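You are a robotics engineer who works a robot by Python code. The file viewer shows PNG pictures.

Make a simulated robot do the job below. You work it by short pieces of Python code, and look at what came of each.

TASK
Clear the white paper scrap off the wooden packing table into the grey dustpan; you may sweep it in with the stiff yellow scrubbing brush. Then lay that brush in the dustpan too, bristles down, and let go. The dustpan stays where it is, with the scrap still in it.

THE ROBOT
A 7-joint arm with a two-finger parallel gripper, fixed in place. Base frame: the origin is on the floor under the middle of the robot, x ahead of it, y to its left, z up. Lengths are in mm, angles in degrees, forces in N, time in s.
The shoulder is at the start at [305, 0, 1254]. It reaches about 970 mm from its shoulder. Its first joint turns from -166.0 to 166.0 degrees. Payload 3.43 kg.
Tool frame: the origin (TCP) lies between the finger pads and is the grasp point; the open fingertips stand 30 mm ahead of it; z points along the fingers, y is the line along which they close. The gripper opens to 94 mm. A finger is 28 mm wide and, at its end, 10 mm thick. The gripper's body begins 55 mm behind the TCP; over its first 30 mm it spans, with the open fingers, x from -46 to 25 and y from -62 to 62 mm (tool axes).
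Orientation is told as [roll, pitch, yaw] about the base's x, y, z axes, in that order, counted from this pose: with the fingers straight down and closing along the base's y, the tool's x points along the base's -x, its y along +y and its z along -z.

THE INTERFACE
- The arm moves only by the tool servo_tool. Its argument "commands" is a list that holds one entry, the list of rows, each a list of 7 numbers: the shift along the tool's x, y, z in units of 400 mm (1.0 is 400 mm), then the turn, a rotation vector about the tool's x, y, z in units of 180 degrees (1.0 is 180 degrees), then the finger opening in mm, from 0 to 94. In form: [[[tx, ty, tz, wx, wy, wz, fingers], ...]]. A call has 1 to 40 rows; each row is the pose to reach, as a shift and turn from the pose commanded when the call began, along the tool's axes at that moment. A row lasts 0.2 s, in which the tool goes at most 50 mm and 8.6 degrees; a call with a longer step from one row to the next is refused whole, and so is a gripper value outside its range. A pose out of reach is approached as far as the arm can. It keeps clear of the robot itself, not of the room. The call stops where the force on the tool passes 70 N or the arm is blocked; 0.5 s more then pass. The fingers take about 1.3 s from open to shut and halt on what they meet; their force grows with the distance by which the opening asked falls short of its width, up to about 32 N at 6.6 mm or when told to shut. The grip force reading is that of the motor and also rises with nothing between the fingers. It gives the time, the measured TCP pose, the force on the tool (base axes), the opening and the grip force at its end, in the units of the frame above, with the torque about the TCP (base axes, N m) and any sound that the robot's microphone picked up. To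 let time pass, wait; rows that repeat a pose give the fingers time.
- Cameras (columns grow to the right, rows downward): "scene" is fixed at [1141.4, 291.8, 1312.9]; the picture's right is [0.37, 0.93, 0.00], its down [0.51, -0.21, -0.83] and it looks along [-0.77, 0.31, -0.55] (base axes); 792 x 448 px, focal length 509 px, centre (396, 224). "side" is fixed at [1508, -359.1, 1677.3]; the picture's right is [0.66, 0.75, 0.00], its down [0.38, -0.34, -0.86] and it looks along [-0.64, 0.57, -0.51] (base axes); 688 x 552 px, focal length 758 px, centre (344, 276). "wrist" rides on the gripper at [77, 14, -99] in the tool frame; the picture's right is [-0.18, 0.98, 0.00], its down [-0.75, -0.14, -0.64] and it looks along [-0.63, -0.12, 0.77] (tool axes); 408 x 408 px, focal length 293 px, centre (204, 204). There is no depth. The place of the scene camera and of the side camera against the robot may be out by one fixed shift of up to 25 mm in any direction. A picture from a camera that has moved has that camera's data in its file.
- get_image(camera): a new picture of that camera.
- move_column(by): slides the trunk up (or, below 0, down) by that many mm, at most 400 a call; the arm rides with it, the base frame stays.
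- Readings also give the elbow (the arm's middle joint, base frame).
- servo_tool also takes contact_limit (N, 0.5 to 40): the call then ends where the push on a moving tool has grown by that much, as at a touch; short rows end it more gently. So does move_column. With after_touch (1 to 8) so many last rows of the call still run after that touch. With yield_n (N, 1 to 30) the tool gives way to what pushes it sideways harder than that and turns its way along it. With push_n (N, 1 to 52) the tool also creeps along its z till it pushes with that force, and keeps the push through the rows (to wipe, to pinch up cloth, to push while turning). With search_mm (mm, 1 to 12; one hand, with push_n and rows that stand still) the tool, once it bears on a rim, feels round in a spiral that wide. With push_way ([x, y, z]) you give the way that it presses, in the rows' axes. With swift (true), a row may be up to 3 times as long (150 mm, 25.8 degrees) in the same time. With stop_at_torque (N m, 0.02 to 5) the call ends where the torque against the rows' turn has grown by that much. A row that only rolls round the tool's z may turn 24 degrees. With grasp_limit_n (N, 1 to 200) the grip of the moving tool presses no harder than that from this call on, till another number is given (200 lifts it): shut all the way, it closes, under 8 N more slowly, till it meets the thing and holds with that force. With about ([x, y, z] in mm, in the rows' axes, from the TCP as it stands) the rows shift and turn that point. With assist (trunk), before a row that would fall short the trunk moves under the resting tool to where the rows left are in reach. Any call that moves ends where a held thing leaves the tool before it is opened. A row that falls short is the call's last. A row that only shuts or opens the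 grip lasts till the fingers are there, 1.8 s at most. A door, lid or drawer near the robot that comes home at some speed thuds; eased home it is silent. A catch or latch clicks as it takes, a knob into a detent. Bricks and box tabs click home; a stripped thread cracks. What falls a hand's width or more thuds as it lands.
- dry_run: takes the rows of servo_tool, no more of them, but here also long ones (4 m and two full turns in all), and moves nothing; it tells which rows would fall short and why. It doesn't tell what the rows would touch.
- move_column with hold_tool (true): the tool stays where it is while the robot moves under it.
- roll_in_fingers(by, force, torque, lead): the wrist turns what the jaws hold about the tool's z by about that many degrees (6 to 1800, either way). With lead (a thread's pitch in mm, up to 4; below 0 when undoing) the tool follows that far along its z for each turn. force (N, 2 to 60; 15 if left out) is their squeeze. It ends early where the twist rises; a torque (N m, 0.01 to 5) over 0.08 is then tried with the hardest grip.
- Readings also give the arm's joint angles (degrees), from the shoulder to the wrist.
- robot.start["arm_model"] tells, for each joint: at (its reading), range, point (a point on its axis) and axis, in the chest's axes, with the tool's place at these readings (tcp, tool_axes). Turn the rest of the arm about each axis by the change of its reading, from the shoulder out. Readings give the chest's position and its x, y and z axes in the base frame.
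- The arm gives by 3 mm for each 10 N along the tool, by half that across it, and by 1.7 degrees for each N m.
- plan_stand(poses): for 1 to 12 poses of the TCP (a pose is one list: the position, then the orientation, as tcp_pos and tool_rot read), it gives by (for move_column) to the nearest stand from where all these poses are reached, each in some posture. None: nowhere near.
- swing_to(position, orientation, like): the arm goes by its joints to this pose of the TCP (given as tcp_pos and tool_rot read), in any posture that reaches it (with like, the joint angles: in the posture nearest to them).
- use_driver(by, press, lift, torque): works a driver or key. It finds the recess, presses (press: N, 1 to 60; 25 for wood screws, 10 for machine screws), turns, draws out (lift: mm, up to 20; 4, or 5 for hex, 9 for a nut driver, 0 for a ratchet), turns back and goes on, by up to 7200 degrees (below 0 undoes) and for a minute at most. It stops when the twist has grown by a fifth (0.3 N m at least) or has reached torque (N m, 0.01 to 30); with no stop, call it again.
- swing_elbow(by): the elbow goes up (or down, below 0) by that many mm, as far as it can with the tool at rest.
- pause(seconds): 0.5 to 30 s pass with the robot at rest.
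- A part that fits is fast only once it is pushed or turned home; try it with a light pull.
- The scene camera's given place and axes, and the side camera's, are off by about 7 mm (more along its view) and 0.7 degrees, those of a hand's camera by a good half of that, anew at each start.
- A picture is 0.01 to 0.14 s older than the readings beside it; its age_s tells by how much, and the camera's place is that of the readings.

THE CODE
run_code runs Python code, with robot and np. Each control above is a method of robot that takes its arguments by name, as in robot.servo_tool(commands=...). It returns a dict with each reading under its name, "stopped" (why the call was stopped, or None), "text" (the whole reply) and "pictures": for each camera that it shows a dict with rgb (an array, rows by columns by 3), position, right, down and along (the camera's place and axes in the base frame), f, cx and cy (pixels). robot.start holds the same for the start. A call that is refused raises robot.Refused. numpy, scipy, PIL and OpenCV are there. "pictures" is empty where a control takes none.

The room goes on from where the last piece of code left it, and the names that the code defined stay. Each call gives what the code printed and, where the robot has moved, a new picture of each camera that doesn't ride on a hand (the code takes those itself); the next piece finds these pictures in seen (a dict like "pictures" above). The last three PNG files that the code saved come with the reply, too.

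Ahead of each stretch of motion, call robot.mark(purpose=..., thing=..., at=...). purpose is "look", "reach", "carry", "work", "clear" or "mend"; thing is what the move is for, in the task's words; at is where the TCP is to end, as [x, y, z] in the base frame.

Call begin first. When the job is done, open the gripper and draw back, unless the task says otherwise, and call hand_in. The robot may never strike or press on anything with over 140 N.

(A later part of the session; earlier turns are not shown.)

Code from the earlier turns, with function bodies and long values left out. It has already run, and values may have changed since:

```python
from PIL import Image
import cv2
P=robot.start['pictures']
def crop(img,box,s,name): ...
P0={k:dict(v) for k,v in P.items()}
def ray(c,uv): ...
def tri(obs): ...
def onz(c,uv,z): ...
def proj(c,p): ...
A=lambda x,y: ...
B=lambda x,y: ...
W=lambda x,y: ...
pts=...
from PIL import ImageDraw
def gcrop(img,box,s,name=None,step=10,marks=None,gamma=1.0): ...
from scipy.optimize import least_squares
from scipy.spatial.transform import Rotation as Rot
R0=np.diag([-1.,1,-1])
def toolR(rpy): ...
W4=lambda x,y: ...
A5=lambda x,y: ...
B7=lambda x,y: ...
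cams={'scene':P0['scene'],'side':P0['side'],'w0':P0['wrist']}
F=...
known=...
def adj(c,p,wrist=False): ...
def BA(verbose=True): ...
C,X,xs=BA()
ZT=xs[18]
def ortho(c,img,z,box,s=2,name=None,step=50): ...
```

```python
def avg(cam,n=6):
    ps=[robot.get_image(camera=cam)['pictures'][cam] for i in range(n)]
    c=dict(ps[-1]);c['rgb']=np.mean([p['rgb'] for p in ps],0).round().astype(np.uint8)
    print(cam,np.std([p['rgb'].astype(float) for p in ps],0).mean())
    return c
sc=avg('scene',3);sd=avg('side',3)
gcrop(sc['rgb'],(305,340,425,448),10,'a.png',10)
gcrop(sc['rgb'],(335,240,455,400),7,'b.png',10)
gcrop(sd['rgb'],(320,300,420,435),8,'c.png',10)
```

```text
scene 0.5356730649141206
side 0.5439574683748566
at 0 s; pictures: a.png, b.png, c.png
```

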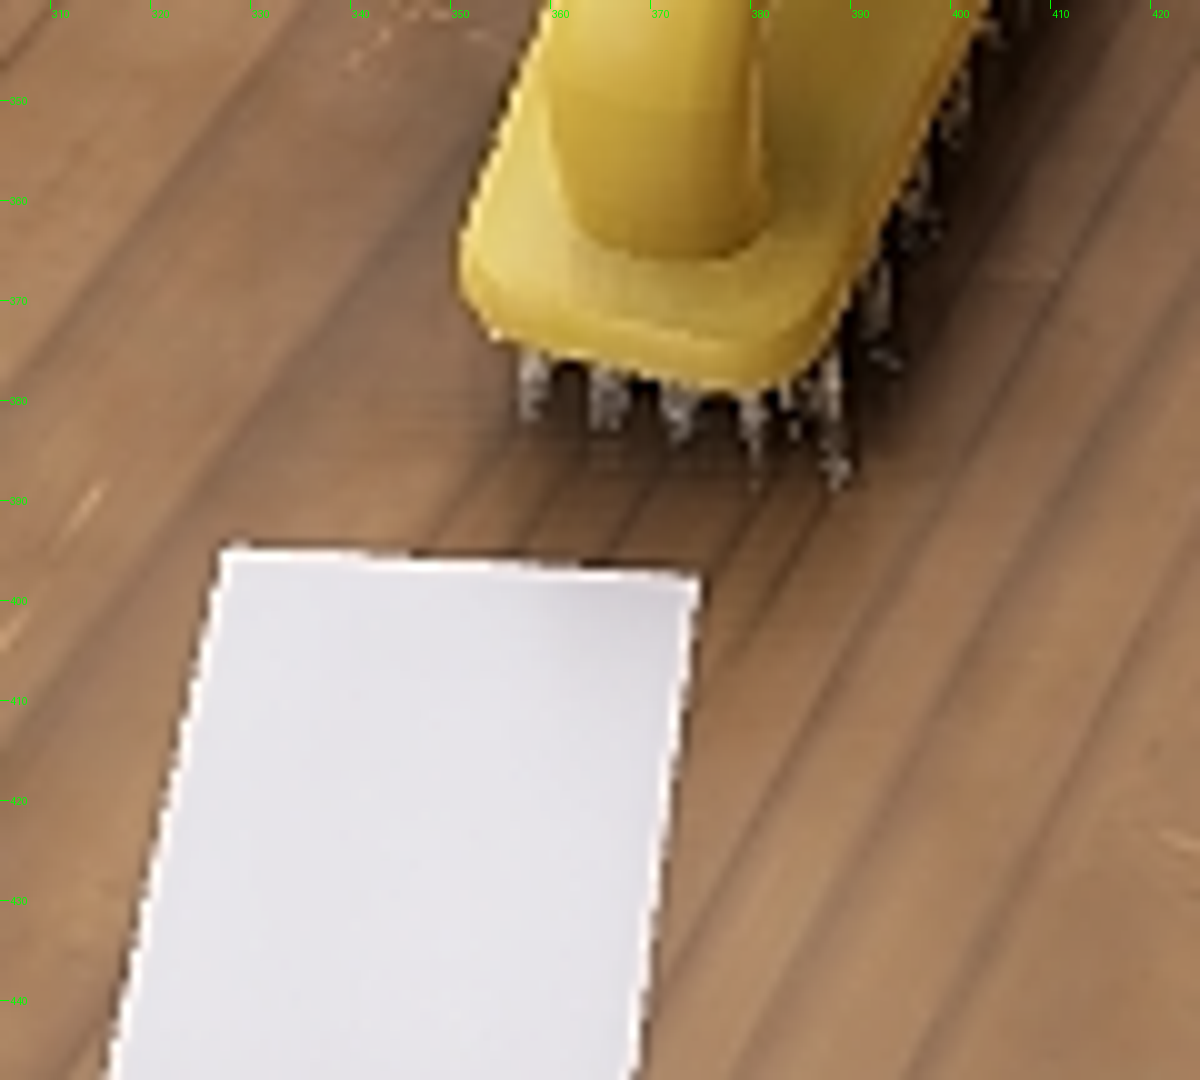

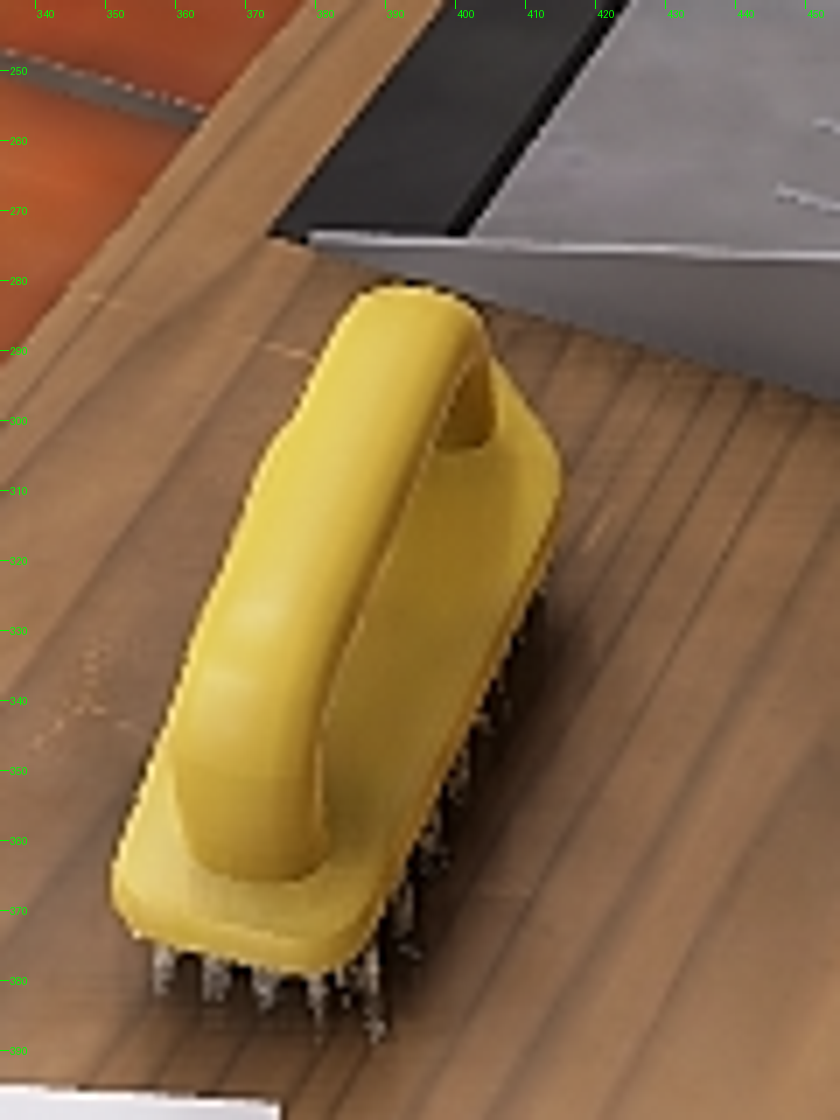

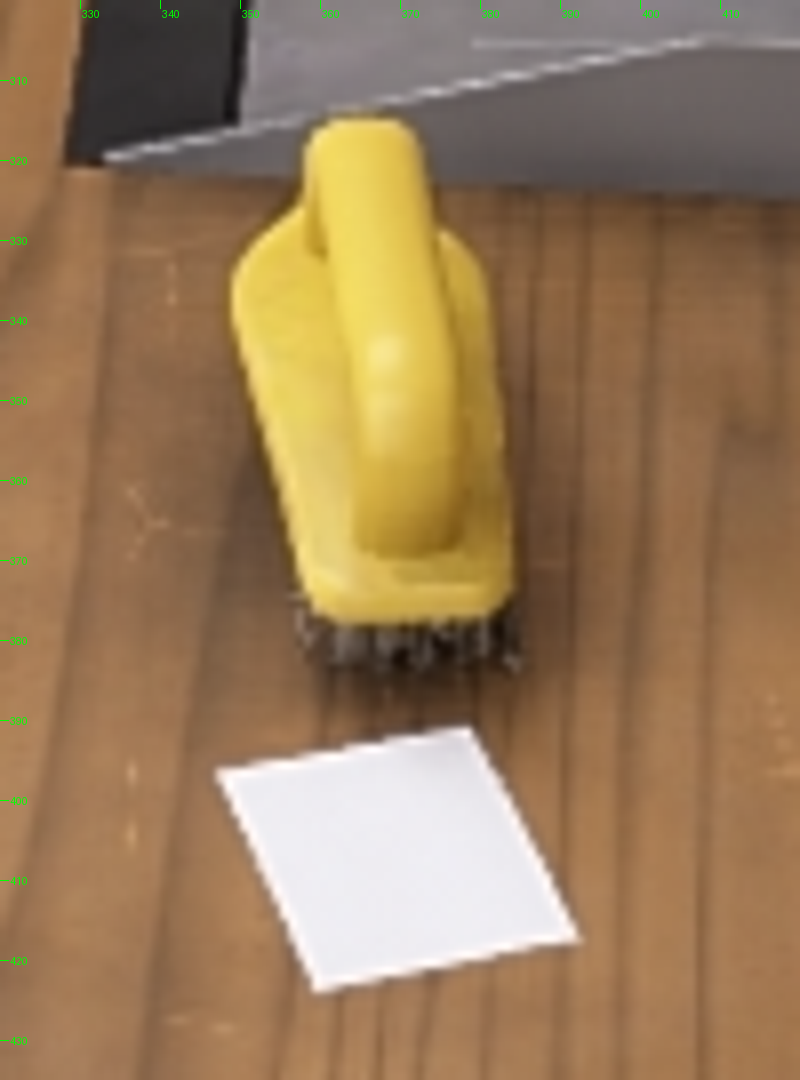

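```python
def ymask(img):
    h=cv2.cvtColor(img,cv2.COLOR_RGB2HSV).astype(int)
    return ((h[...,0]>=20)&(h[...,0]<=34)&(h[...,1]>70)&(h[...,2]>90)).astype(np.uint8)
ims=[]
for z in (810,816,850,858):
    row=[np.array(ortho(C[k],C[k]['rgb'],z,(560,740,360,520),2,step=20)) for k in ['scene','side','w0']]
    ims.append(np.hstack(row))
Image.fromarray(np.vstack(ims)).save('a.png')
pc=[onz(C['side'],uv,ZT) for uv in [(320+215/8,300+769/8),(320+470/8,300+727/8),(320+582/8,300+941/8),(320+315/8,300+994/8)]]
print(np.round(pc,1),np.mean(pc,0),[np.linalg.norm(pc[i]-pc[i-1]) for i in range(4)])
poses=[[655,440,950,0,0,-35],[655,440,860,0,0,-35],[745,345,860,0,0,-26],[520,390,860,0,0,-45],[390,520,860,0,0,-45],[500,630,865,0,0,-45],[500,630,1000,0,0,-45]]
print(robot.plan_stand(poses=poses)['text'])
cmd_p=np.array(robot.start['tcp_pos'],float);cmd_R=toolR(robot.start['tool_rot'])
def mkrow(p,R,g,p0=None,Rr=None):
    p0=cmd_p if p0 is None else p0;Rr=cmd_R if Rr is None else Rr
    return [*(Rr.T@(np.array(p)-p0)/400),*(Rot.from_matrix(Rr.T@R).as_rotvec()/np.pi),float(g)]
print(robot.dry_run(commands=[[mkrow(p[:3],toolR(p[3:]),60) for p in poses]])['text'])
```

```text
[[700.  340.9 782.3]
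 [727.3 394.3 782.3]
 [795.8 362.5 782.3]
 [769.9 307.4 782.3]] [748.2681129  351.29839843 782.27291855] [np.float64(77.56172939671801), np.float64(59.998426379492145), np.float64(75.53283248849402), np.float64(60.81407274115629)]
by: -100.0
would fall short: row 2, 3, 4, 5 (row 2: the arm would meet the robot's body; short by 78.0 mm and 0.0 degrees; another posture of the arm reaches the last pose; with assist the robot looks for a place from which the rows are in reach)
at 0 s; pictures: scene, side, a.png
```

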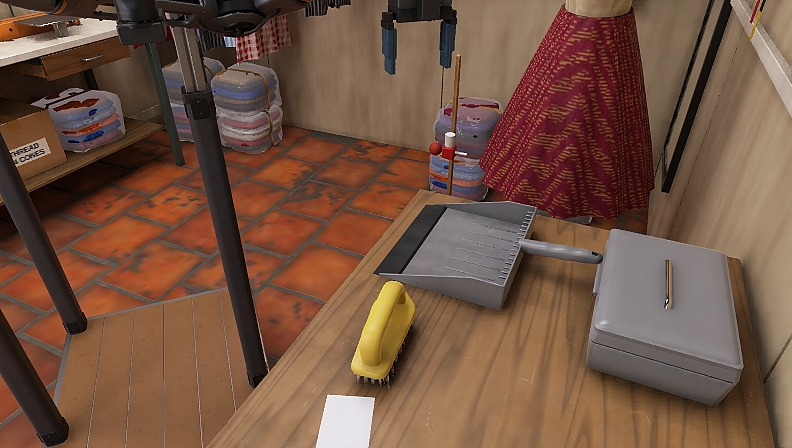

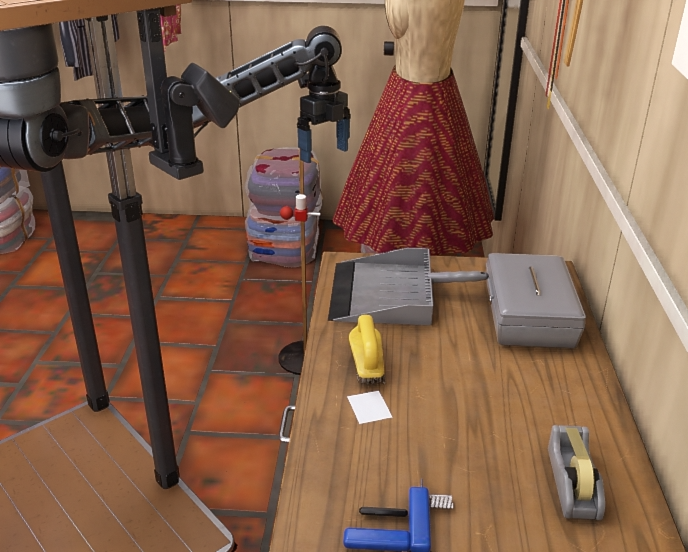

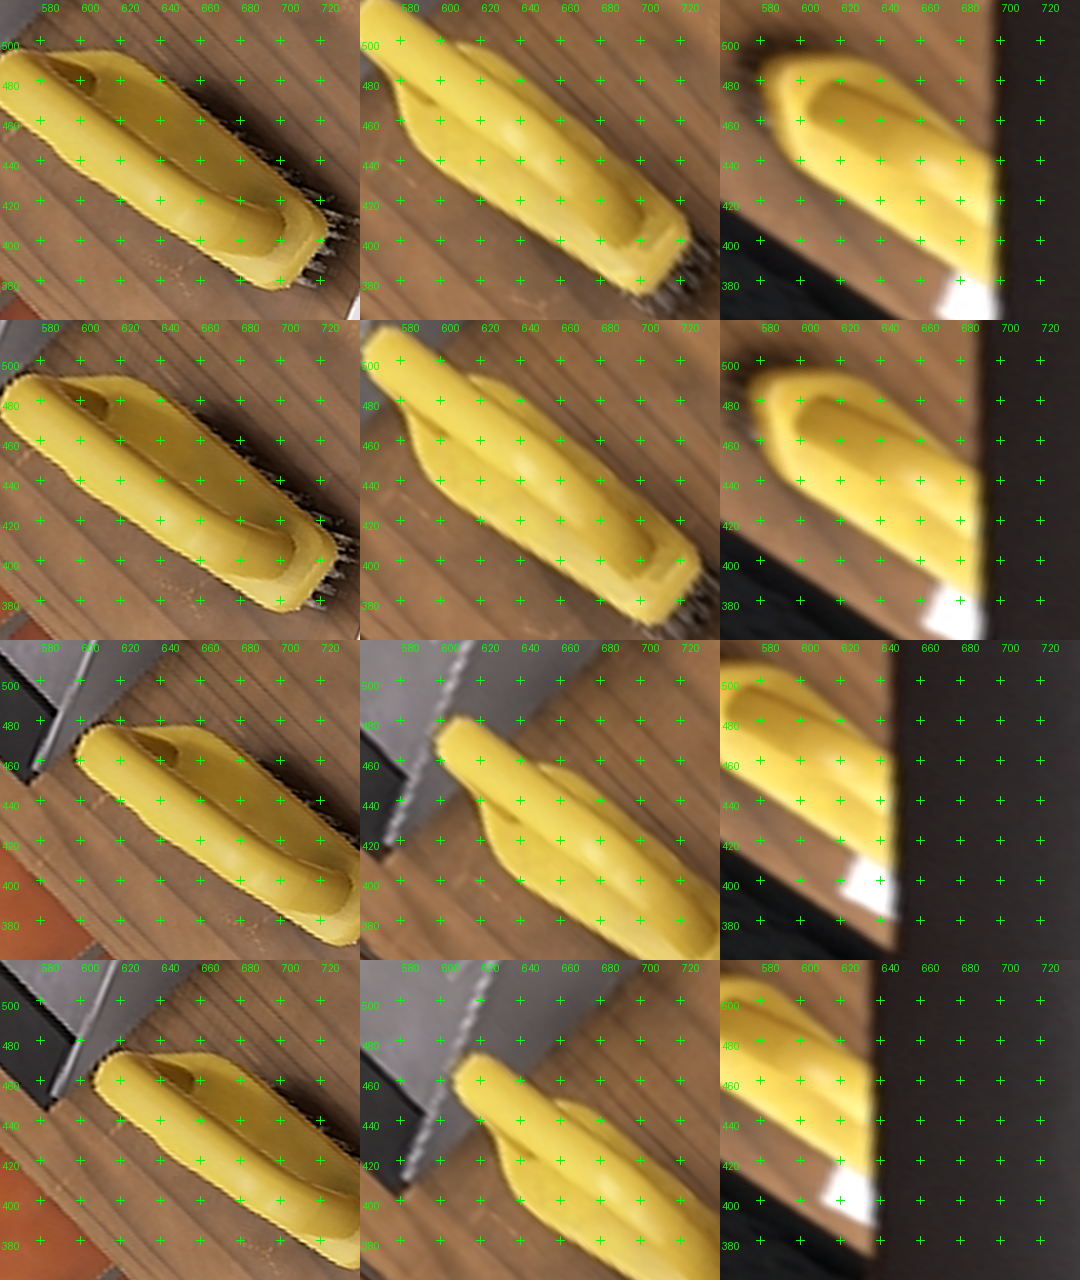

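```python
print('leg',tri([(C['scene'],(258,380)),(C['side'],(97,402))]),tri([(C['scene'],(200,104)),(C['side'],(126,208))]),tri([(C['scene'],(258,380)),(C['side'],(166,480))]),tri([(C['scene'],(76,323)),(C['side'],(97,402))]))
for p in poses:
    print(p,robot.dry_run(commands=[[mkrow(p[:3],toolR(p[3:]),60)]])['text'],robot.plan_stand(poses=[p])['text'])
gcrop(sd['rgb'],(0,0,380,300),3,'a.png',20,gamma=0.7)
```

```text
leg (array([131.45956136, 187.61556934, 390.79592975]), [137.4, 137.4]) (array([ 76.87406884, 258.64765223, 959.18996644]), [0.7, 0.7]) (array([ 77.16772349, 248.6746563 , 151.47049081]), [1.7, 1.7]) (array([382.45317277,   8.53508782, 743.90186712]), [7.5, 7.5])
[655, 440, 950, 0, 0, -35] every row is in reach by: 0.0
[655, 440, 860, 0, 0, -35] every row is in reach by: 0.0
[745, 345, 860, 0, 0, -26] would fall short: row 1 (row 1: the arm would meet the robot's body; short by 107.0 mm and 5.0 degrees; another posture of the arm reaches the last pose; with assist the robot looks for a place from which the rows are in reach) by: 0.0
[520, 390, 860, 0, 0, -45] would fall short: row 1 (row 1: the arm would meet the robot's body; short by 388.0 mm and 44.0 degrees; another posture of the arm reaches the last pose; with assist the robot looks for a place from which the rows are in reach) by: 0.0
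[390, 520, 860, 0, 0, -45] would fall short: row 1 (row 1: the arm would meet the robot's body; short by 258.0 mm and 45.0 degrees; another posture of the arm reaches the last pose; with assist the robot looks for a place from which the rows are in reach) by: 0.0
[500, 630, 865, 0, 0, -45] every row is in reach by: -100.0
[500, 630, 1000, 0, 0, -45] every row is in reach by: 0.0
at 0 s; pictures: scene, side, a.png
```

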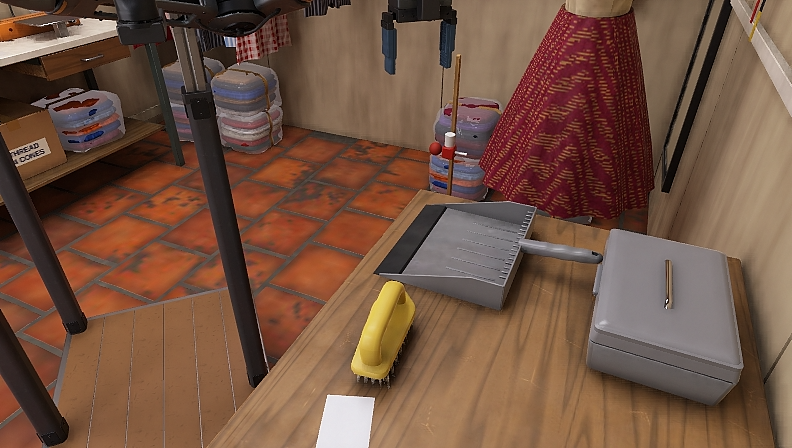

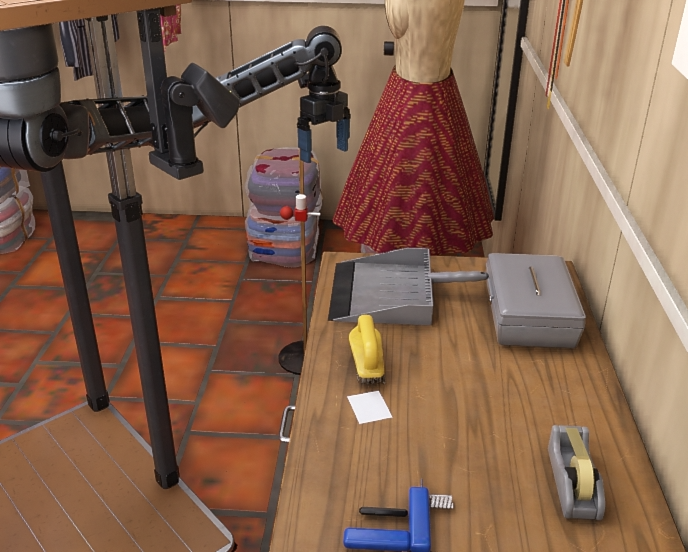

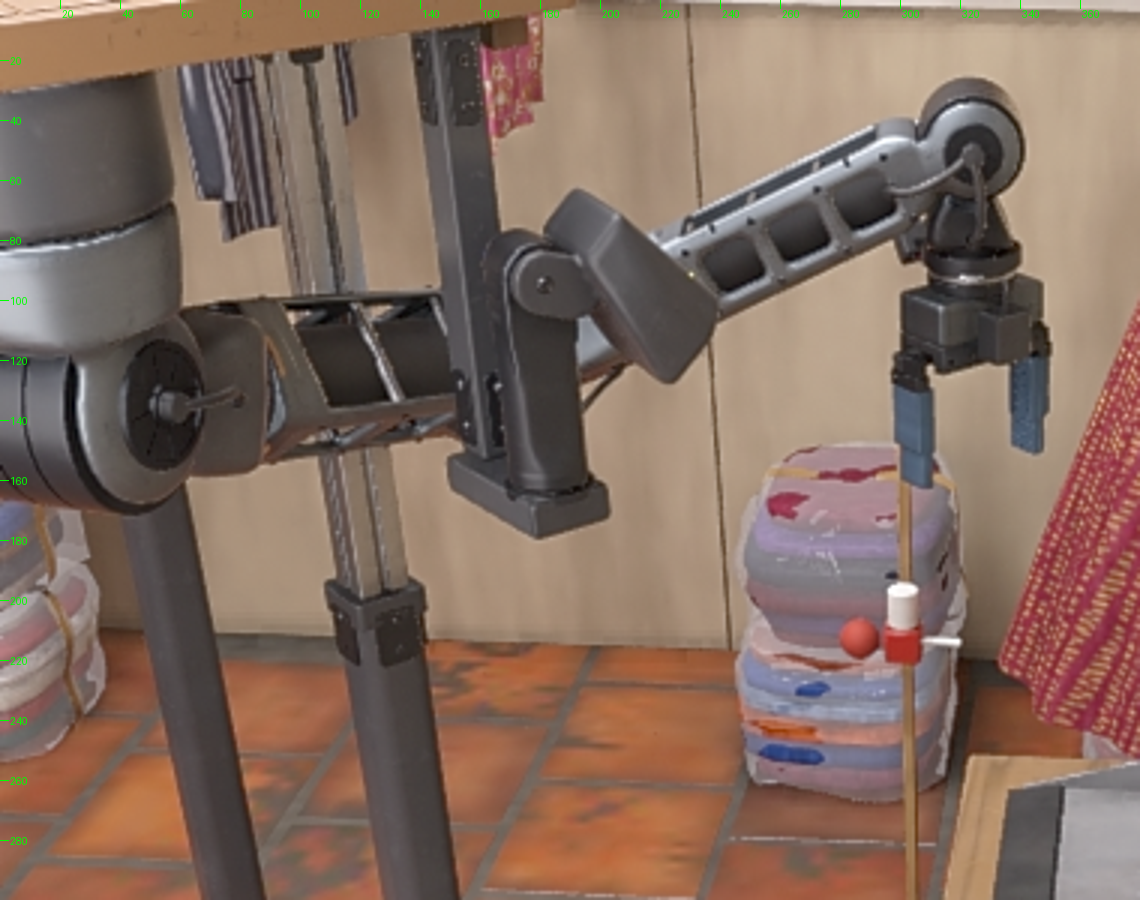

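```python
gcrop(sc['rgb'],(60,0,340,130),4,'a.png',20,gamma=0.5)
print('head',tri([(C['scene'],(141,42)),(C['side'],(178,172))]))
AM=robot.start['arm_model']
q0=np.array(AM['at']);AX=np.array(AM['axis']);PT=np.array(AM['point']);RG=np.array(AM['range'])
chest=np.array(robot.start['chest position']);CA=np.array(robot.start['chest axes']).T
def fk(q,dz=0):
    R=np.eye(3);t=np.zeros(3);pts=[]
    for i in range(7):
        pts.append(R@PT[i]+t)
        Ri=Rot.from_rotvec(AX[i]/np.linalg.norm(AX[i])*np.radians(q[i]-q0[i])).as_matrix()
        t=t+R@(PT[i]-Ri@PT[i]);R=R@Ri
    pts.append(R@np.array(AM['tcp'])+t)
    return (CA@np.array(pts).T).T+chest+[0,0,dz],CA@R@np.array(AM['tool_axes']).T
print(np.round(fk(q0)[0]))
def ik(p,R,qs,ez=None,dz=0):
    def res(q):
        P_,R_=fk(q,dz)
        r=[P_[7]-p,Rot.from_matrix(R_.T@R).as_rotvec()*300,(q-qs)*0.002]
        if ez is not None: r.append([(P_[3][2]-ez)*0.05])
        return np.concatenate(r)
    s=least_squares(res,np.clip(qs,RG[:,0]+.1,RG[:,1]-.1),bounds=(RG[:,0],RG[:,1]))
    return s.x,np.linalg.norm(s.fun[:6])
for ez in (1100,1050,1000,950):
    q=q0.copy();print(ez)
    for p in poses:
        q,e=ik(np.array(p[:3]),toolR(p[3:]),q,ez)
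        print(p,np.round(q),round(e,1),np.round(fk(q)[0][3]))
```

```text
head (array([ 408.8326514 ,  213.31423638, 1158.70548009]), [1.7, 1.7])
[[ 305.   -0. 1356.]
 [ 305.   -0. 1256.]
 [ 243.   97. 1218.]
 [ 124.  346. 1150.]
 [ 164.  454. 1184.]
 [ 300.  627. 1287.]
 [ 300.  627. 1217.]
 [ 300.  627. 1082.]]
1100
[655, 440, 950, 0, 0, -35] [ -96.   66.   80.   95.  -67. -101.   40.] 0.0 [ 306.  373. 1100.]
[655, 440, 860, 0, 0, -35] [-96.  68.  93.  90. -68. -87.  40.] 0.0 [ 304.  373. 1100.]
[745, 345, 860, 0, 0, -26] [-83.  68.  94.  91. -68. -87.  17.] 0.0 [ 388.  364. 1100.]
[520, 390, 860, 0, 0, -45] [-118.   69.  103.  113.  -65.  -87.   46.] 0.0 [ 165.  346. 1100.]
[390, 520, 860, 0, 0, -45] [-129.   68.   97.   98.  -67.  -87.   75.] 0.0 [  99.  312. 1100.]
[500, 630, 865, 0, 0, -45] [-104.   66.   80.   64.  -65.  -88.   86.] 0.0 [ 254.  370. 1100.]
[500, 630, 1000, 0, 0, -45] [-100.   64.   55.   72.  -52. -111.   89.] 0.0 [ 273.  372. 1100.]
1050
[655, 440, 950, 0, 0, -35] [ -93.   57.   69.   95.  -57. -110.   45.] 0.0 [ 324.  348. 1050.]
[655, 440, 860, 0, 0, -35] [-96.  59.  83.  90. -58. -96.  44.] 0.0 [ 308.  348. 1050.]
[745, 345, 860, 0, 0, -26] [-83.  59.  84.  91. -59. -96.  22.] 0.0 [ 386.  339. 1050.]
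[520, 390, 860, 0, 0, -45] [-120.   60.   97.  113.  -60.  -96.   51.] 0.0 [ 168.  320. 1050.]
[390, 520, 860, 0, 0, -45] [-130.   59.   88.   98.  -59.  -96.   79.] 0.0 [ 113.  291. 1050.]
[500, 630, 865, 0, 0, -45] [-100.   57.   61.   64.  -47.  -97.   92.] 0.0 [ 279.  347. 1050.]
[500, 630, 1000, 0, 0, -45] [ -96.   60.   46.   72.  -43. -115.   93.] 0.1 [ 293.  364. 1080.]
1000
[655, 440, 950, 0, 0, -35] [ -90.   53.   62.   95.  -51. -115.   49.] 0.1 [ 337.  332. 1026.]
[655, 440, 860, 0, 0, -35] [ -93.   49.   70.   90.  -47. -105.   51.] 0.0 [ 325.  313. 1000.]
[745, 345, 860, 0, 0, -26] [ -80.   49.   71.   91.  -47. -105.   29.] 0.0 [ 394.  300. 1000.]
[520, 390, 860, 0, 0, -45] [-120.   51.   90.  113.  -53. -104.   57.] 0.0 [ 182.  288. 1000.]
[390, 520, 860, 0, 0, -45] [-128.   49.   77.   98.  -50. -104.   86.] 0.0 [ 142.  268. 1000.]
[500, 630, 865, 0, 0, -45] [ -84.   46.   22.   64.  -16. -107.  108.] 0.0 [ 351.  310. 1000.]
[500, 630, 1000, 0, 0, -45] [ -96.   60.   46.   72.  -43. -115.   93.] 0.3 [ 293.  364. 1079.]
950
[655, 440, 950, 0, 0, -35] [ -90.   53.   62.   95.  -51. -115.   49.] 0.3 [ 337.  331. 1026.]
[655, 440, 860, 0, 0, -35] [ -83.   37.   47.   90.  -29. -114.   64.] 0.0 [367. 258. 950.]
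[745, 345, 860, 0, 0, -26] [ -70.   37.   48.   91.  -30. -114.   41.] 0.0 [422. 238. 950.]
[520, 390, 860, 0, 0, -45] [-119.   40.   81.  113.  -43. -113.   65.] 0.0 [211. 248. 950.]
[390, 520, 860, 0, 0, -45] [-122.   38.   61.   98.  -36. -114.   96.] 0.0 [195. 241. 950.]
[500, 630, 865, 0, 0, -45] [ -73.   44.    0.   64.   -0. -109.  118.] 0.1 [396. 294. 994.]
[500, 630, 1000, 0, 0, -45] [ -49.   60.  -46.   72.   43. -115.  143.] 0.4 [ 520.  294. 1079.]
at 0 s; pictures: a.png
```

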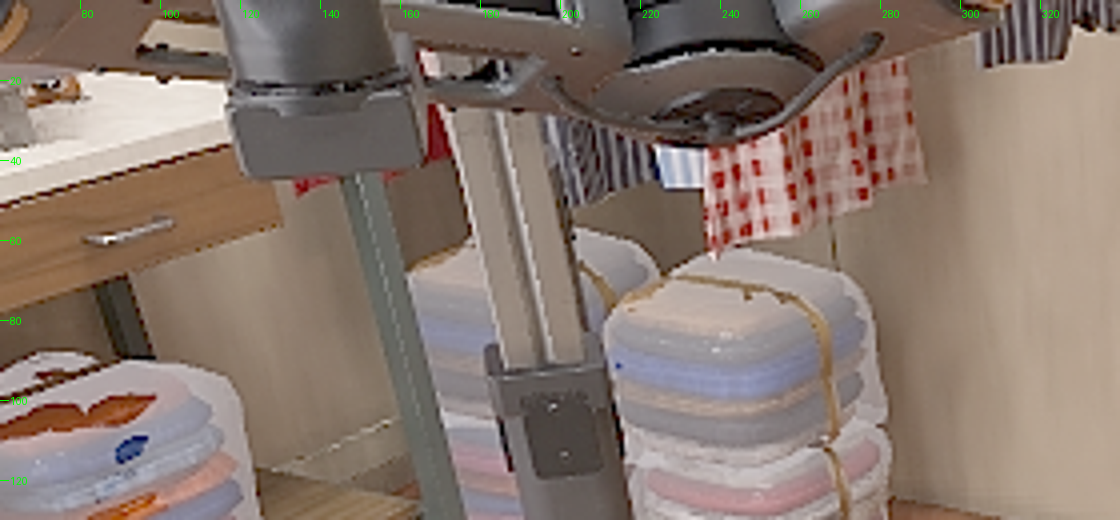

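```python
h1=tri([(C['scene'],(120.75,44.25)),(C['side'],(179,179.3))]);h2=tri([(C['scene'],(165,42)),(C['side'],(203,172))])
print(h1,h2,onz(C['side'],(149.7,163.3),h1[0][2]))
TC=np.array([262.4,657.8,0]);th=np.radians(-45.6);U=np.array([np.cos(th),np.sin(th),0]);V=np.array([-np.sin(th),np.cos(th),0]);Z=np.array([0,0,1.])
uvz=lambda u,v,z:TC+u*U+v*V+z*Z
touv=lambda p:np.array([(p-TC)@U,(p-TC)@V,p[2]])
for n in X: print(n,np.round(touv(X[n]),1))
lo=np.array([onz(C['side'],(149.7,163.3),h1[0][2])[0],h1[0][1],h1[0][2]]);hi=np.array([h1[0][0],h2[0][1],1450])
def clear(q,dz):
    Pq=fk(q,dz)[0]
    s=np.linspace(0,1,40)[:,None]
    a=(Pq[2]-Pq[1]);a/=np.linalg.norm(a)
    seg=np.vstack([Pq[1]+a*400*s,Pq[3]+(Pq[5]-Pq[3])*s])-[0,0,dz]
    d=np.linalg.norm(np.maximum(np.maximum(lo-seg,seg-hi),0),axis=1).min()
    dl=np.linalg.norm(seg[:,:2]-[77,255],axis=1).min()-25
    return d,dl
def sweepq(p,yaw,dz):
    out=[]
    for sgn in (1,-1):
        q=np.array([-70,40,0,80,0,-100,60.])
        for q3 in np.arange(0,141,20)*sgn:
            def res(x):
                qq=np.r_[x[:2],q3,x[2:]]
                P_,R_=fk(qq,dz);return np.r_[P_[7]-p,Rot.from_matrix(R_.T@toolR([0,0,yaw])).as_rotvec()*300]
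            s=least_squares(res,np.r_[q[:2],q[3:]]);q=np.r_[s.x[:2],q3,s.x[2:]]
            ok=np.linalg.norm(s.fun)<1 and (q>=RG[:,0]).all() and (q<=RG[:,1]).all()
            out.append((q3,int(min(clear(q,dz))) if ok else -1))
    return [c for _,c in sorted(out)]
PS=[([655,440,950],-35),([655,440,855],-35),([745,345,855],-26),(uvz(360,-8,855),-45),(uvz(210,-8,855),-45),(uvz(200,130,865),-45),(uvz(200,190,865),-45),(uvz(190,130,980),-45)]
print('q3',list(range(-140,1,20))+list(range(0,141,20)))
for dz in (-100,0,70,120):
    print(dz)
    for p,y in PS: print(np.round(p),sweepq(np.array(p,float),y,dz))
```

```text
(array([ 445.46552011,  194.24299106, 1164.53649581]), [0.0, 0.0]) (array([ 443.59117454,  241.55257604, 1162.95754564]), [0.7, 0.7]) [ 352.08565521  192.12535331 1164.53649581]
tablecorner [  0.  -0. 782.]
tablecorner2 [  1.  588.2 782.3]
lip_far [ 55.2  33.1 782.4]
lip_near [293.6  36.  782.4]
lipin_far [ 57.4  77.  789.2]
back_near_top [292.5 248.4 828.5]
knee_near [293.9 199.9 829.1]
back_near_bot [292.6 249.1 782.3]
back_far_top [ 57.9 246.9 832.1]
knee_far [ 47.9 195.  825.8]
paper1 [533.3  91.6 782.4]
paper2 [512.7 147.8 782.2]
hole [168.4 359.6 837.3]
boxh [201.4 453.2 876.5]
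ball [-571.8 -177.1  600.6]
q3 [-140, -120, -100, -80, -60, -40, -20, 0, 0, 20, 40, 60, 80, 100, 120, 140]
-100
[655 440 950] [-1, 155, 175, 175, -1, -1, -1, -1, -1, -1, -1, -1, 66, 66, 44, -1]
[655 440 855] [118, 155, 175, 175, -1, -1, -1, -1, -1, -1, -1, -1, 66, 66, 44, 0]
[745 345 855] [164, 194, 198, 198, -1, -1, -1, -1, -1, -1, -1, -1, 19, 15, 0, 0]
[509. 395. 855.] [96, -1, -1, 124, -1, -1, -1, -1, -1, -1, -1, -1, 57, 57, 107, 64]
[404. 502. 855.] [-1, -1, -1, -1, -1, -1, -1, -1, -1, -1, -1, -1, -2, -2, 41, 106]
[495. 606. 865.] [17, 53, 72, 72, 63, -1, -1, -1, -1, -1, -1, 92, 106, 106, 91, 64]
[538. 648. 865.] [9, 36, 51, 51, 37, 42, 48, -1, -1, 39, 45, 63, 76, 75, 63, 40]
[488. 613. 980.] [14, 48, 68, 68, 48, -1, -1, -1, -1, -1, -1, 93, 106, 106, 93, 66]
0
[655 440 950] [118, 155, 175, 175, -1, -1, -1, -1, -1, -1, -1, -1, 66, 66, 44, 0]
[655 440 855] [118, 154, 174, 175, 170, -1, -1, -1, -1, -1, -1, 93, 72, 65, 43, 0]
[745 345 855] [164, 193, 198, 198, 194, -1, -1, -1, -1, -1, -1, 88, 44, 14, 0, 0]
[509. 395. 855.] [-1, -1, 158, 167, -1, -1, -1, -1, -1, -1, -1, -1, 87, 40, 96, 68]
[404. 502. 855.] [-1, -1, -1, 125, -1, -1, -1, -1, -1, -1, -1, -1, 19, -6, 38, 107]
[495. 606. 865.] [14, 48, 66, 69, 83, 96, 98, 94, 94, 92, 91, 94, 102, 102, 88, 61]
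[538. 648. 865.] [4, 27, 40, 40, 47, 60, 65, 62, 62, 56, 54, 58, 67, 67, 56, 33]
[488. 613. 980.] [13, 48, 67, 67, 55, -1, -1, -1, -1, -1, -1, 93, 107, 107, 93, 66]
70
[655 440 950] [118, 155, 174, 174, 168, -1, -1, -1, -1, -1, -1, 87, 69, 65, 43, 0]
[655 440 855] [116, 152, 171, 175, 173, 166, 158, 149, 149, 138, 125, 107, 82, 61, 39, 0]
[745 345 855] [162, 191, 197, 197, 193, 182, 171, 160, 160, 147, 129, 104, 65, 17, 0, 0]
[509. 395. 855.] [-1, -1, 189, 192, 188, -1, -1, -1, -1, -1, -1, 173, 133, 33, 87, 71]
[404. 502. 855.] [-1, -1, -1, 142, 155, 157, 158, 159, 159, 160, 160, 128, 52, -7, 37, 107]
[495. 606. 865.] [9, 40, 57, 71, 93, 103, 105, 102, 102, 99, 97, 96, 96, 95, 81, 57]
[538. 648. 865.] [0, 12, 23, 31, 50, 62, 66, 64, 64, 58, 53, 51, 53, 53, 43, 22]
[488. 613. 980.] [11, 45, 64, 64, 69, 83, -1, -1, -1, -1, 85, 93, 105, 105, 91, 64]
120
[655 440 950] [117, 154, 173, 175, 171, 163, 154, -1, -1, 133, 118, 99, 76, 64, 42, 0]
[655 440 855] [113, 148, 166, 174, 173, 167, 160, 151, 151, 142, 130, 113, 88, 59, 34, 0]
[745 345 855] [160, 189, 197, 197, 191, 182, 173, 162, 162, 150, 134, 111, 75, 24, 0, 0]
[509. 395. 855.] [-1, 160, 192, 193, 190, 188, 187, 186, 186, 184, 182, 179, 161, 49, 82, 72]
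[404. 502. 855.] [-1, -1, 111, 148, 159, 161, 163, 163, 163, 164, 164, 143, 73, 0, 40, 106]
[495. 606. 865.] [4, 30, 48, 72, 94, 104, 106, 103, 103, 100, 97, 94, 90, 86, 74, 51]
[538. 648. 865.] [0, 0, 5, 27, 43, 53, 57, 55, 55, 50, 43, 38, 34, 30, 21, 6]
[488. 613. 980.] [9, 41, 60, 63, 79, 92, 95, 92, 92, 90, 91, 94, 102, 102, 88, 62]
at 0 s; pictures: none, as the robot has not moved
```

```python
robot.mark(purpose='reach',thing='yellow scrubbing brush',at=[652,436,853])
r=robot.move_column(by=70,hold_tool=True)
print(r['text'])
cmd_p=np.array(r['tcp_pos'],float);cmd_R=toolR(r['tool_rot'])
PS=[([652,436,930],-35.5),([652,436,853],-35.5),([652,436,875],-35.5),([745,345,875],-26),([745,345,853],-26),(uvz(360,-8,853),-45),(uvz(210,-8,853),-45),(uvz(200,130,865),-45),(uvz(200,170,865),-45),(uvz(190,130,980),-45)]
print(robot.dry_run(commands=[[mkrow(p,toolR([0,0,y]),60) for p,y in PS]])['text'])
```

```text
t: 0.5
tcp_pos: [301.2, 629.1, 1080.1]
tool_rot: [-0.2, 0.2, 0.0]
wrist_force: [0.4, -0.1, 0.1]
wrist_torque: [0.02, 0.0, -0.01]
finger_gap: 93.9
gripper_force: 0.0
joint angles: [-122.5, 72.0, 59.8, 81.3, -65.3, -115.3, 51.7]
elbow: [123.1, 347.6, 1146.6]
out of reach, approached as far as the arm can: row 1
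trunk travel left (down, up): [-372.0, 118.0]
chest position: [306.2, 1.7, 1254.7]
chest axes: [[1.0, 0.0, -0.0009], [0.0, 1.0, -0.0014], [0.0009, 0.0014, 1.0]]
would fall short: row 2, 3, 4, 5, 6, 7 (row 2: the arm would meet the robot's body; short by 48.0 mm and 0.0 degrees; another posture of the arm reaches the last pose; with assist the robot looks for a place from which the rows are in reach)
at 1 s; pictures: scene, side
```

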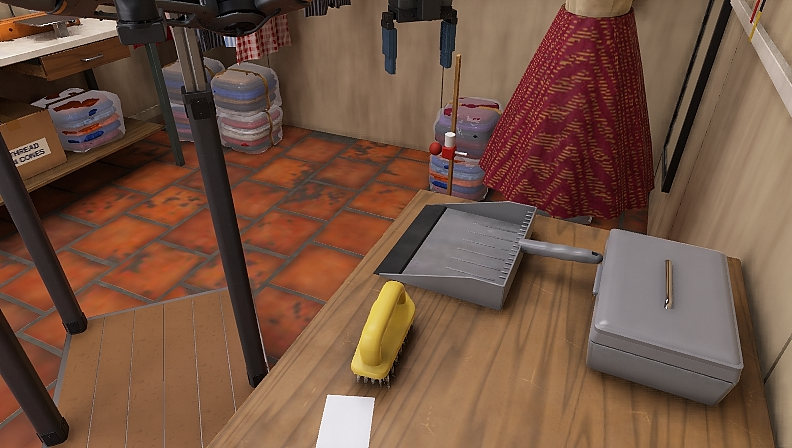

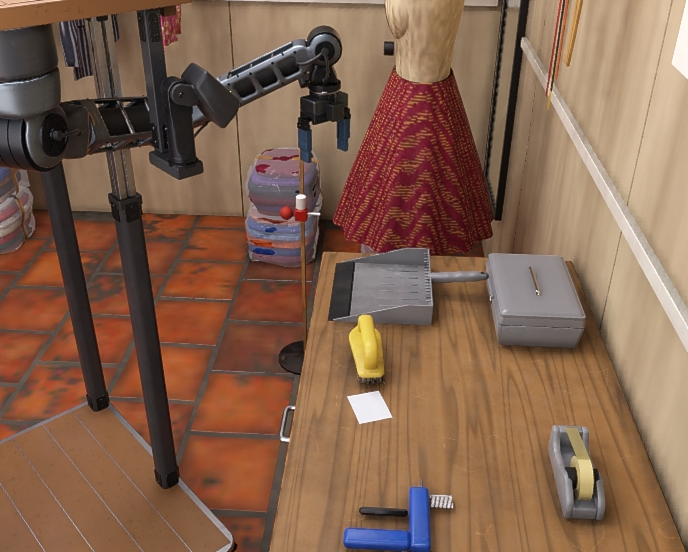

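```python
r=robot.move_column(by=75)
print(r['text'])
cmd_p=np.array(r['tcp_pos'],float);cmd_R=toolR(r['tool_rot'])
print(robot.dry_run(commands=[[mkrow(p,toolR([0,0,y]),60) for p,y in PS]])['text'])
```

```text
t: 2.1
tcp_pos: [299.7, 628.6, 1153.6]
tool_rot: [-0.2, 0.2, 0.0]
wrist_force: [1.0, -0.4, 0.0]
wrist_torque: [0.0, 0.02, -0.01]
finger_gap: 93.9
gripper_force: 0.0
joint angles: [-122.7, 71.9, 60.1, 81.4, -65.3, -115.0, 51.7]
elbow: [124.2, 343.8, 1225.1]
trunk travel left (down, up): [-447.0, 43.0]
chest position: [306.9, 0.7, 1330.0]
chest axes: [[1.0, 0.0, -0.0009], [0.0, 1.0, -0.0014], [0.0009, 0.0014, 1.0]]
would fall short: row 7 (row 7: the arm would meet the robot's body; short by 123.0 mm and 0.0 degrees; another posture of the arm reaches the last pose; with assist the robot looks for a place from which the rows are in reach)
at 2 s; pictures: scene, side
```

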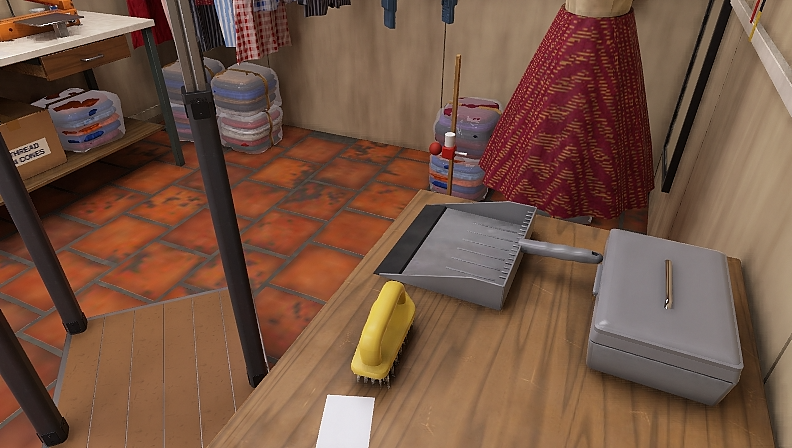

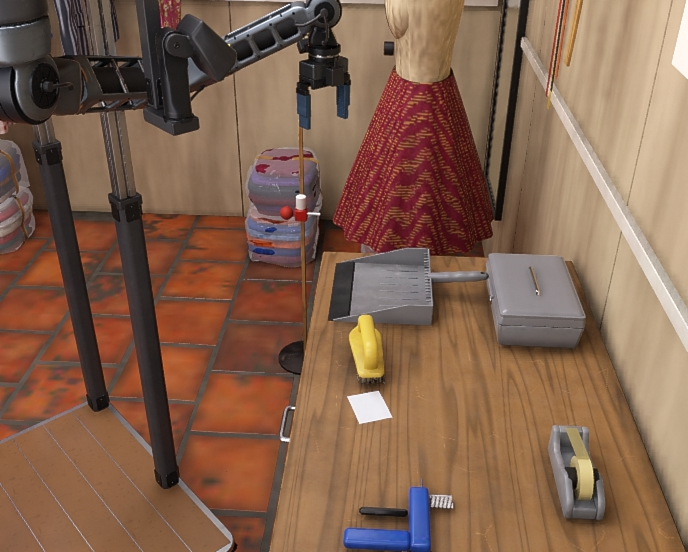

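```python
qn=np.array(r['joint angles'])
for z in (905,915,930):
    for ez in (900,):
        q,e=ik(np.array([652,436,z]),toolR([0,0,-35.5]),qn,ez,75)
        print(z,np.round(q),round(e,1),np.round(fk(q,75)[0][3]),clear(q,75))
        print([ (np.round(fk(qn+(q-qn)*s,75)[0][7]).tolist(),int(min(clear(qn+(q-qn)*s,75)))) for s in np.linspace(0,1,7)])
def path(way,p0,R0_,step=40,astep=7):
    out=[];p=np.array(p0,float);R=R0_
    for pp,RR in way:
        pp=np.array(pp,float);rv=Rot.from_matrix(R.T@RR).as_rotvec()
        n=int(max(1,np.ceil(np.linalg.norm(pp-p)/step),np.ceil(np.degrees(np.linalg.norm(rv))/astep)))
        for i in range(1,n+1): out.append((p+(pp-p)*i/n,R@Rot.from_rotvec(rv*i/n).as_matrix()))
        p,R=pp,RR
    return out
pa=path([(p,toolR([0,0,y])) for p,y in PS],cmd_p,cmd_R,48,8)
print(len(pa),robot.dry_run(commands=[[mkrow(p,R,60) for p,R in pa[:40]]])['text'])
```

```text
905 [ -66.   28.   20.   89.  -10. -115.   79.] 0.3 [409. 198. 993.] (np.float64(135.03627278129605), np.float64(288.04474067396126))
[([300.0, 627.0, 1155.0], 29), ([389.0, 627.0, 1126.0], 84), ([469.0, 612.0, 1093.0], 93), ([539.0, 584.0, 1054.0], 80), ([594.0, 543.0, 1008.0], 88), ([633.0, 493.0, 958.0], 109), ([652.0, 436.0, 905.0], 135)]
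915 [ -74.   31.   33.   89.  -18. -115.   73.] 0.3 [ 389.  221. 1002.] (np.float64(124.68136705973441), np.float64(263.65047741956886))
[([300.0, 627.0, 1155.0], 29), ([379.0, 624.0, 1120.0], 76), ([454.0, 607.0, 1083.0], 101), ([521.0, 579.0, 1044.0], 87), ([578.0, 540.0, 1003.0], 88), ([622.0, 491.0, 959.0], 103), ([652.0, 436.0, 915.0], 124)]
930 [ -81.   35.   43.   91.  -25. -115.   67.] 0.4 [ 372.  245. 1015.] (np.float64(113.32907778267646), np.float64(241.22713780926296))
[([300.0, 627.0, 1155.0], 29), ([373.0, 621.0, 1117.0], 70), ([443.0, 603.0, 1080.0], 107), ([508.0, 574.0, 1042.0], 92), ([566.0, 536.0, 1004.0], 88), ([614.0, 489.0, 967.0], 97), ([652.0, 436.0, 930.0], 113)]
34 would fall short: row 24, 25, 26, 27, 28 (row 24: the arm would meet the robot's body; short by 9.0 mm and 0.0 degrees; another posture of the arm reaches the last pose; with assist the robot looks for a place from which the rows are in reach)
at 2 s; pictures: scene, side
```

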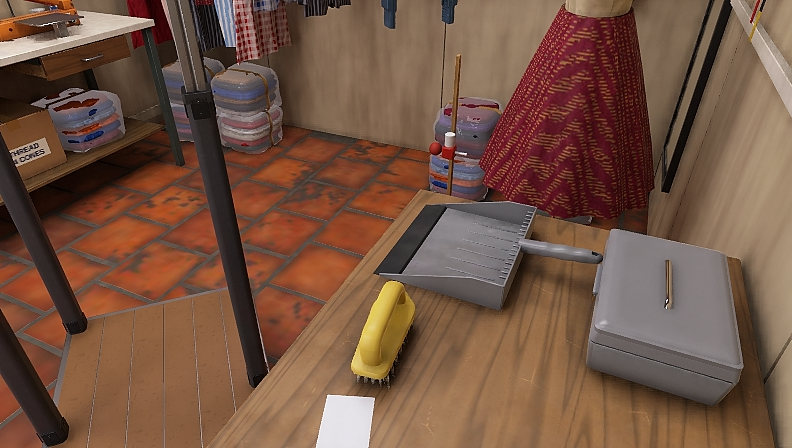

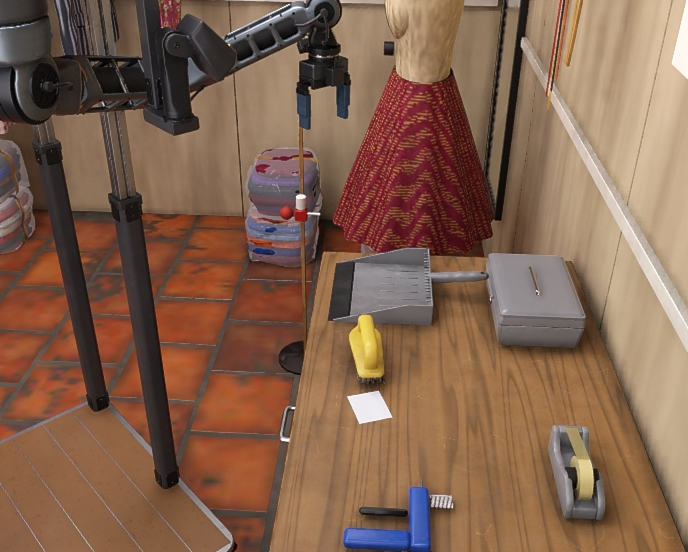

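```python
robot.mark(purpose='reach',thing='yellow scrubbing brush',at=[652,436,853])
r=robot.swing_to(position=[652,436,912],orientation=[0,0,-35.5],like=[-75,32,34,89,-19,-114,72])
print(r['text'])
cmd_p=np.array(r['tcp_pos'],float);cmd_R=toolR(r['tool_rot'])
print(robot.dry_run(commands=[[mkrow(p,toolR([0,0,y]),60) for p,y in PS[1:]]])['text'])
w1=avg('wrist',2);cams['w1']=w1
C['w1']=adj(w1,xs[12:18],True)
gcrop(w1['rgb'],(0,0,408,408),3,'a.png',20,marks=[proj(C['w1'],p) for p in pc])
ortho(C['w1'],w1['rgb'],852,(560,740,360,520),5,'b.png',20)
ortho(C['w1'],w1['rgb'],811,(560,740,360,520),5,'c.png',20)
```

```text
t: 5.4
tcp_pos: [651.1, 436.6, 911.5]
tool_rot: [-0.2, 0.1, -35.3]
wrist_force: [0.3, -0.7, 0.1]
wrist_torque: [-0.01, 0.0, 0.02]
finger_gap: 93.9
gripper_force: 0.2
joint angles: [-75.7, 31.1, 35.0, 89.6, -19.0, -114.8, 71.8]
elbow: [385.7, 224.7, 999.4]
trunk travel left (down, up): [-447.0, 43.0]
chest position: [307.1, 0.7, 1330.3]
chest axes: [[1.0, -0.0001, -0.0013], [0.0001, 1.0, -0.001], [0.0013, 0.001, 1.0]]
every row is in reach
wrist 2.1476265138408306
at 5 s; pictures: scene, side, a.png, b.png, c.png
```

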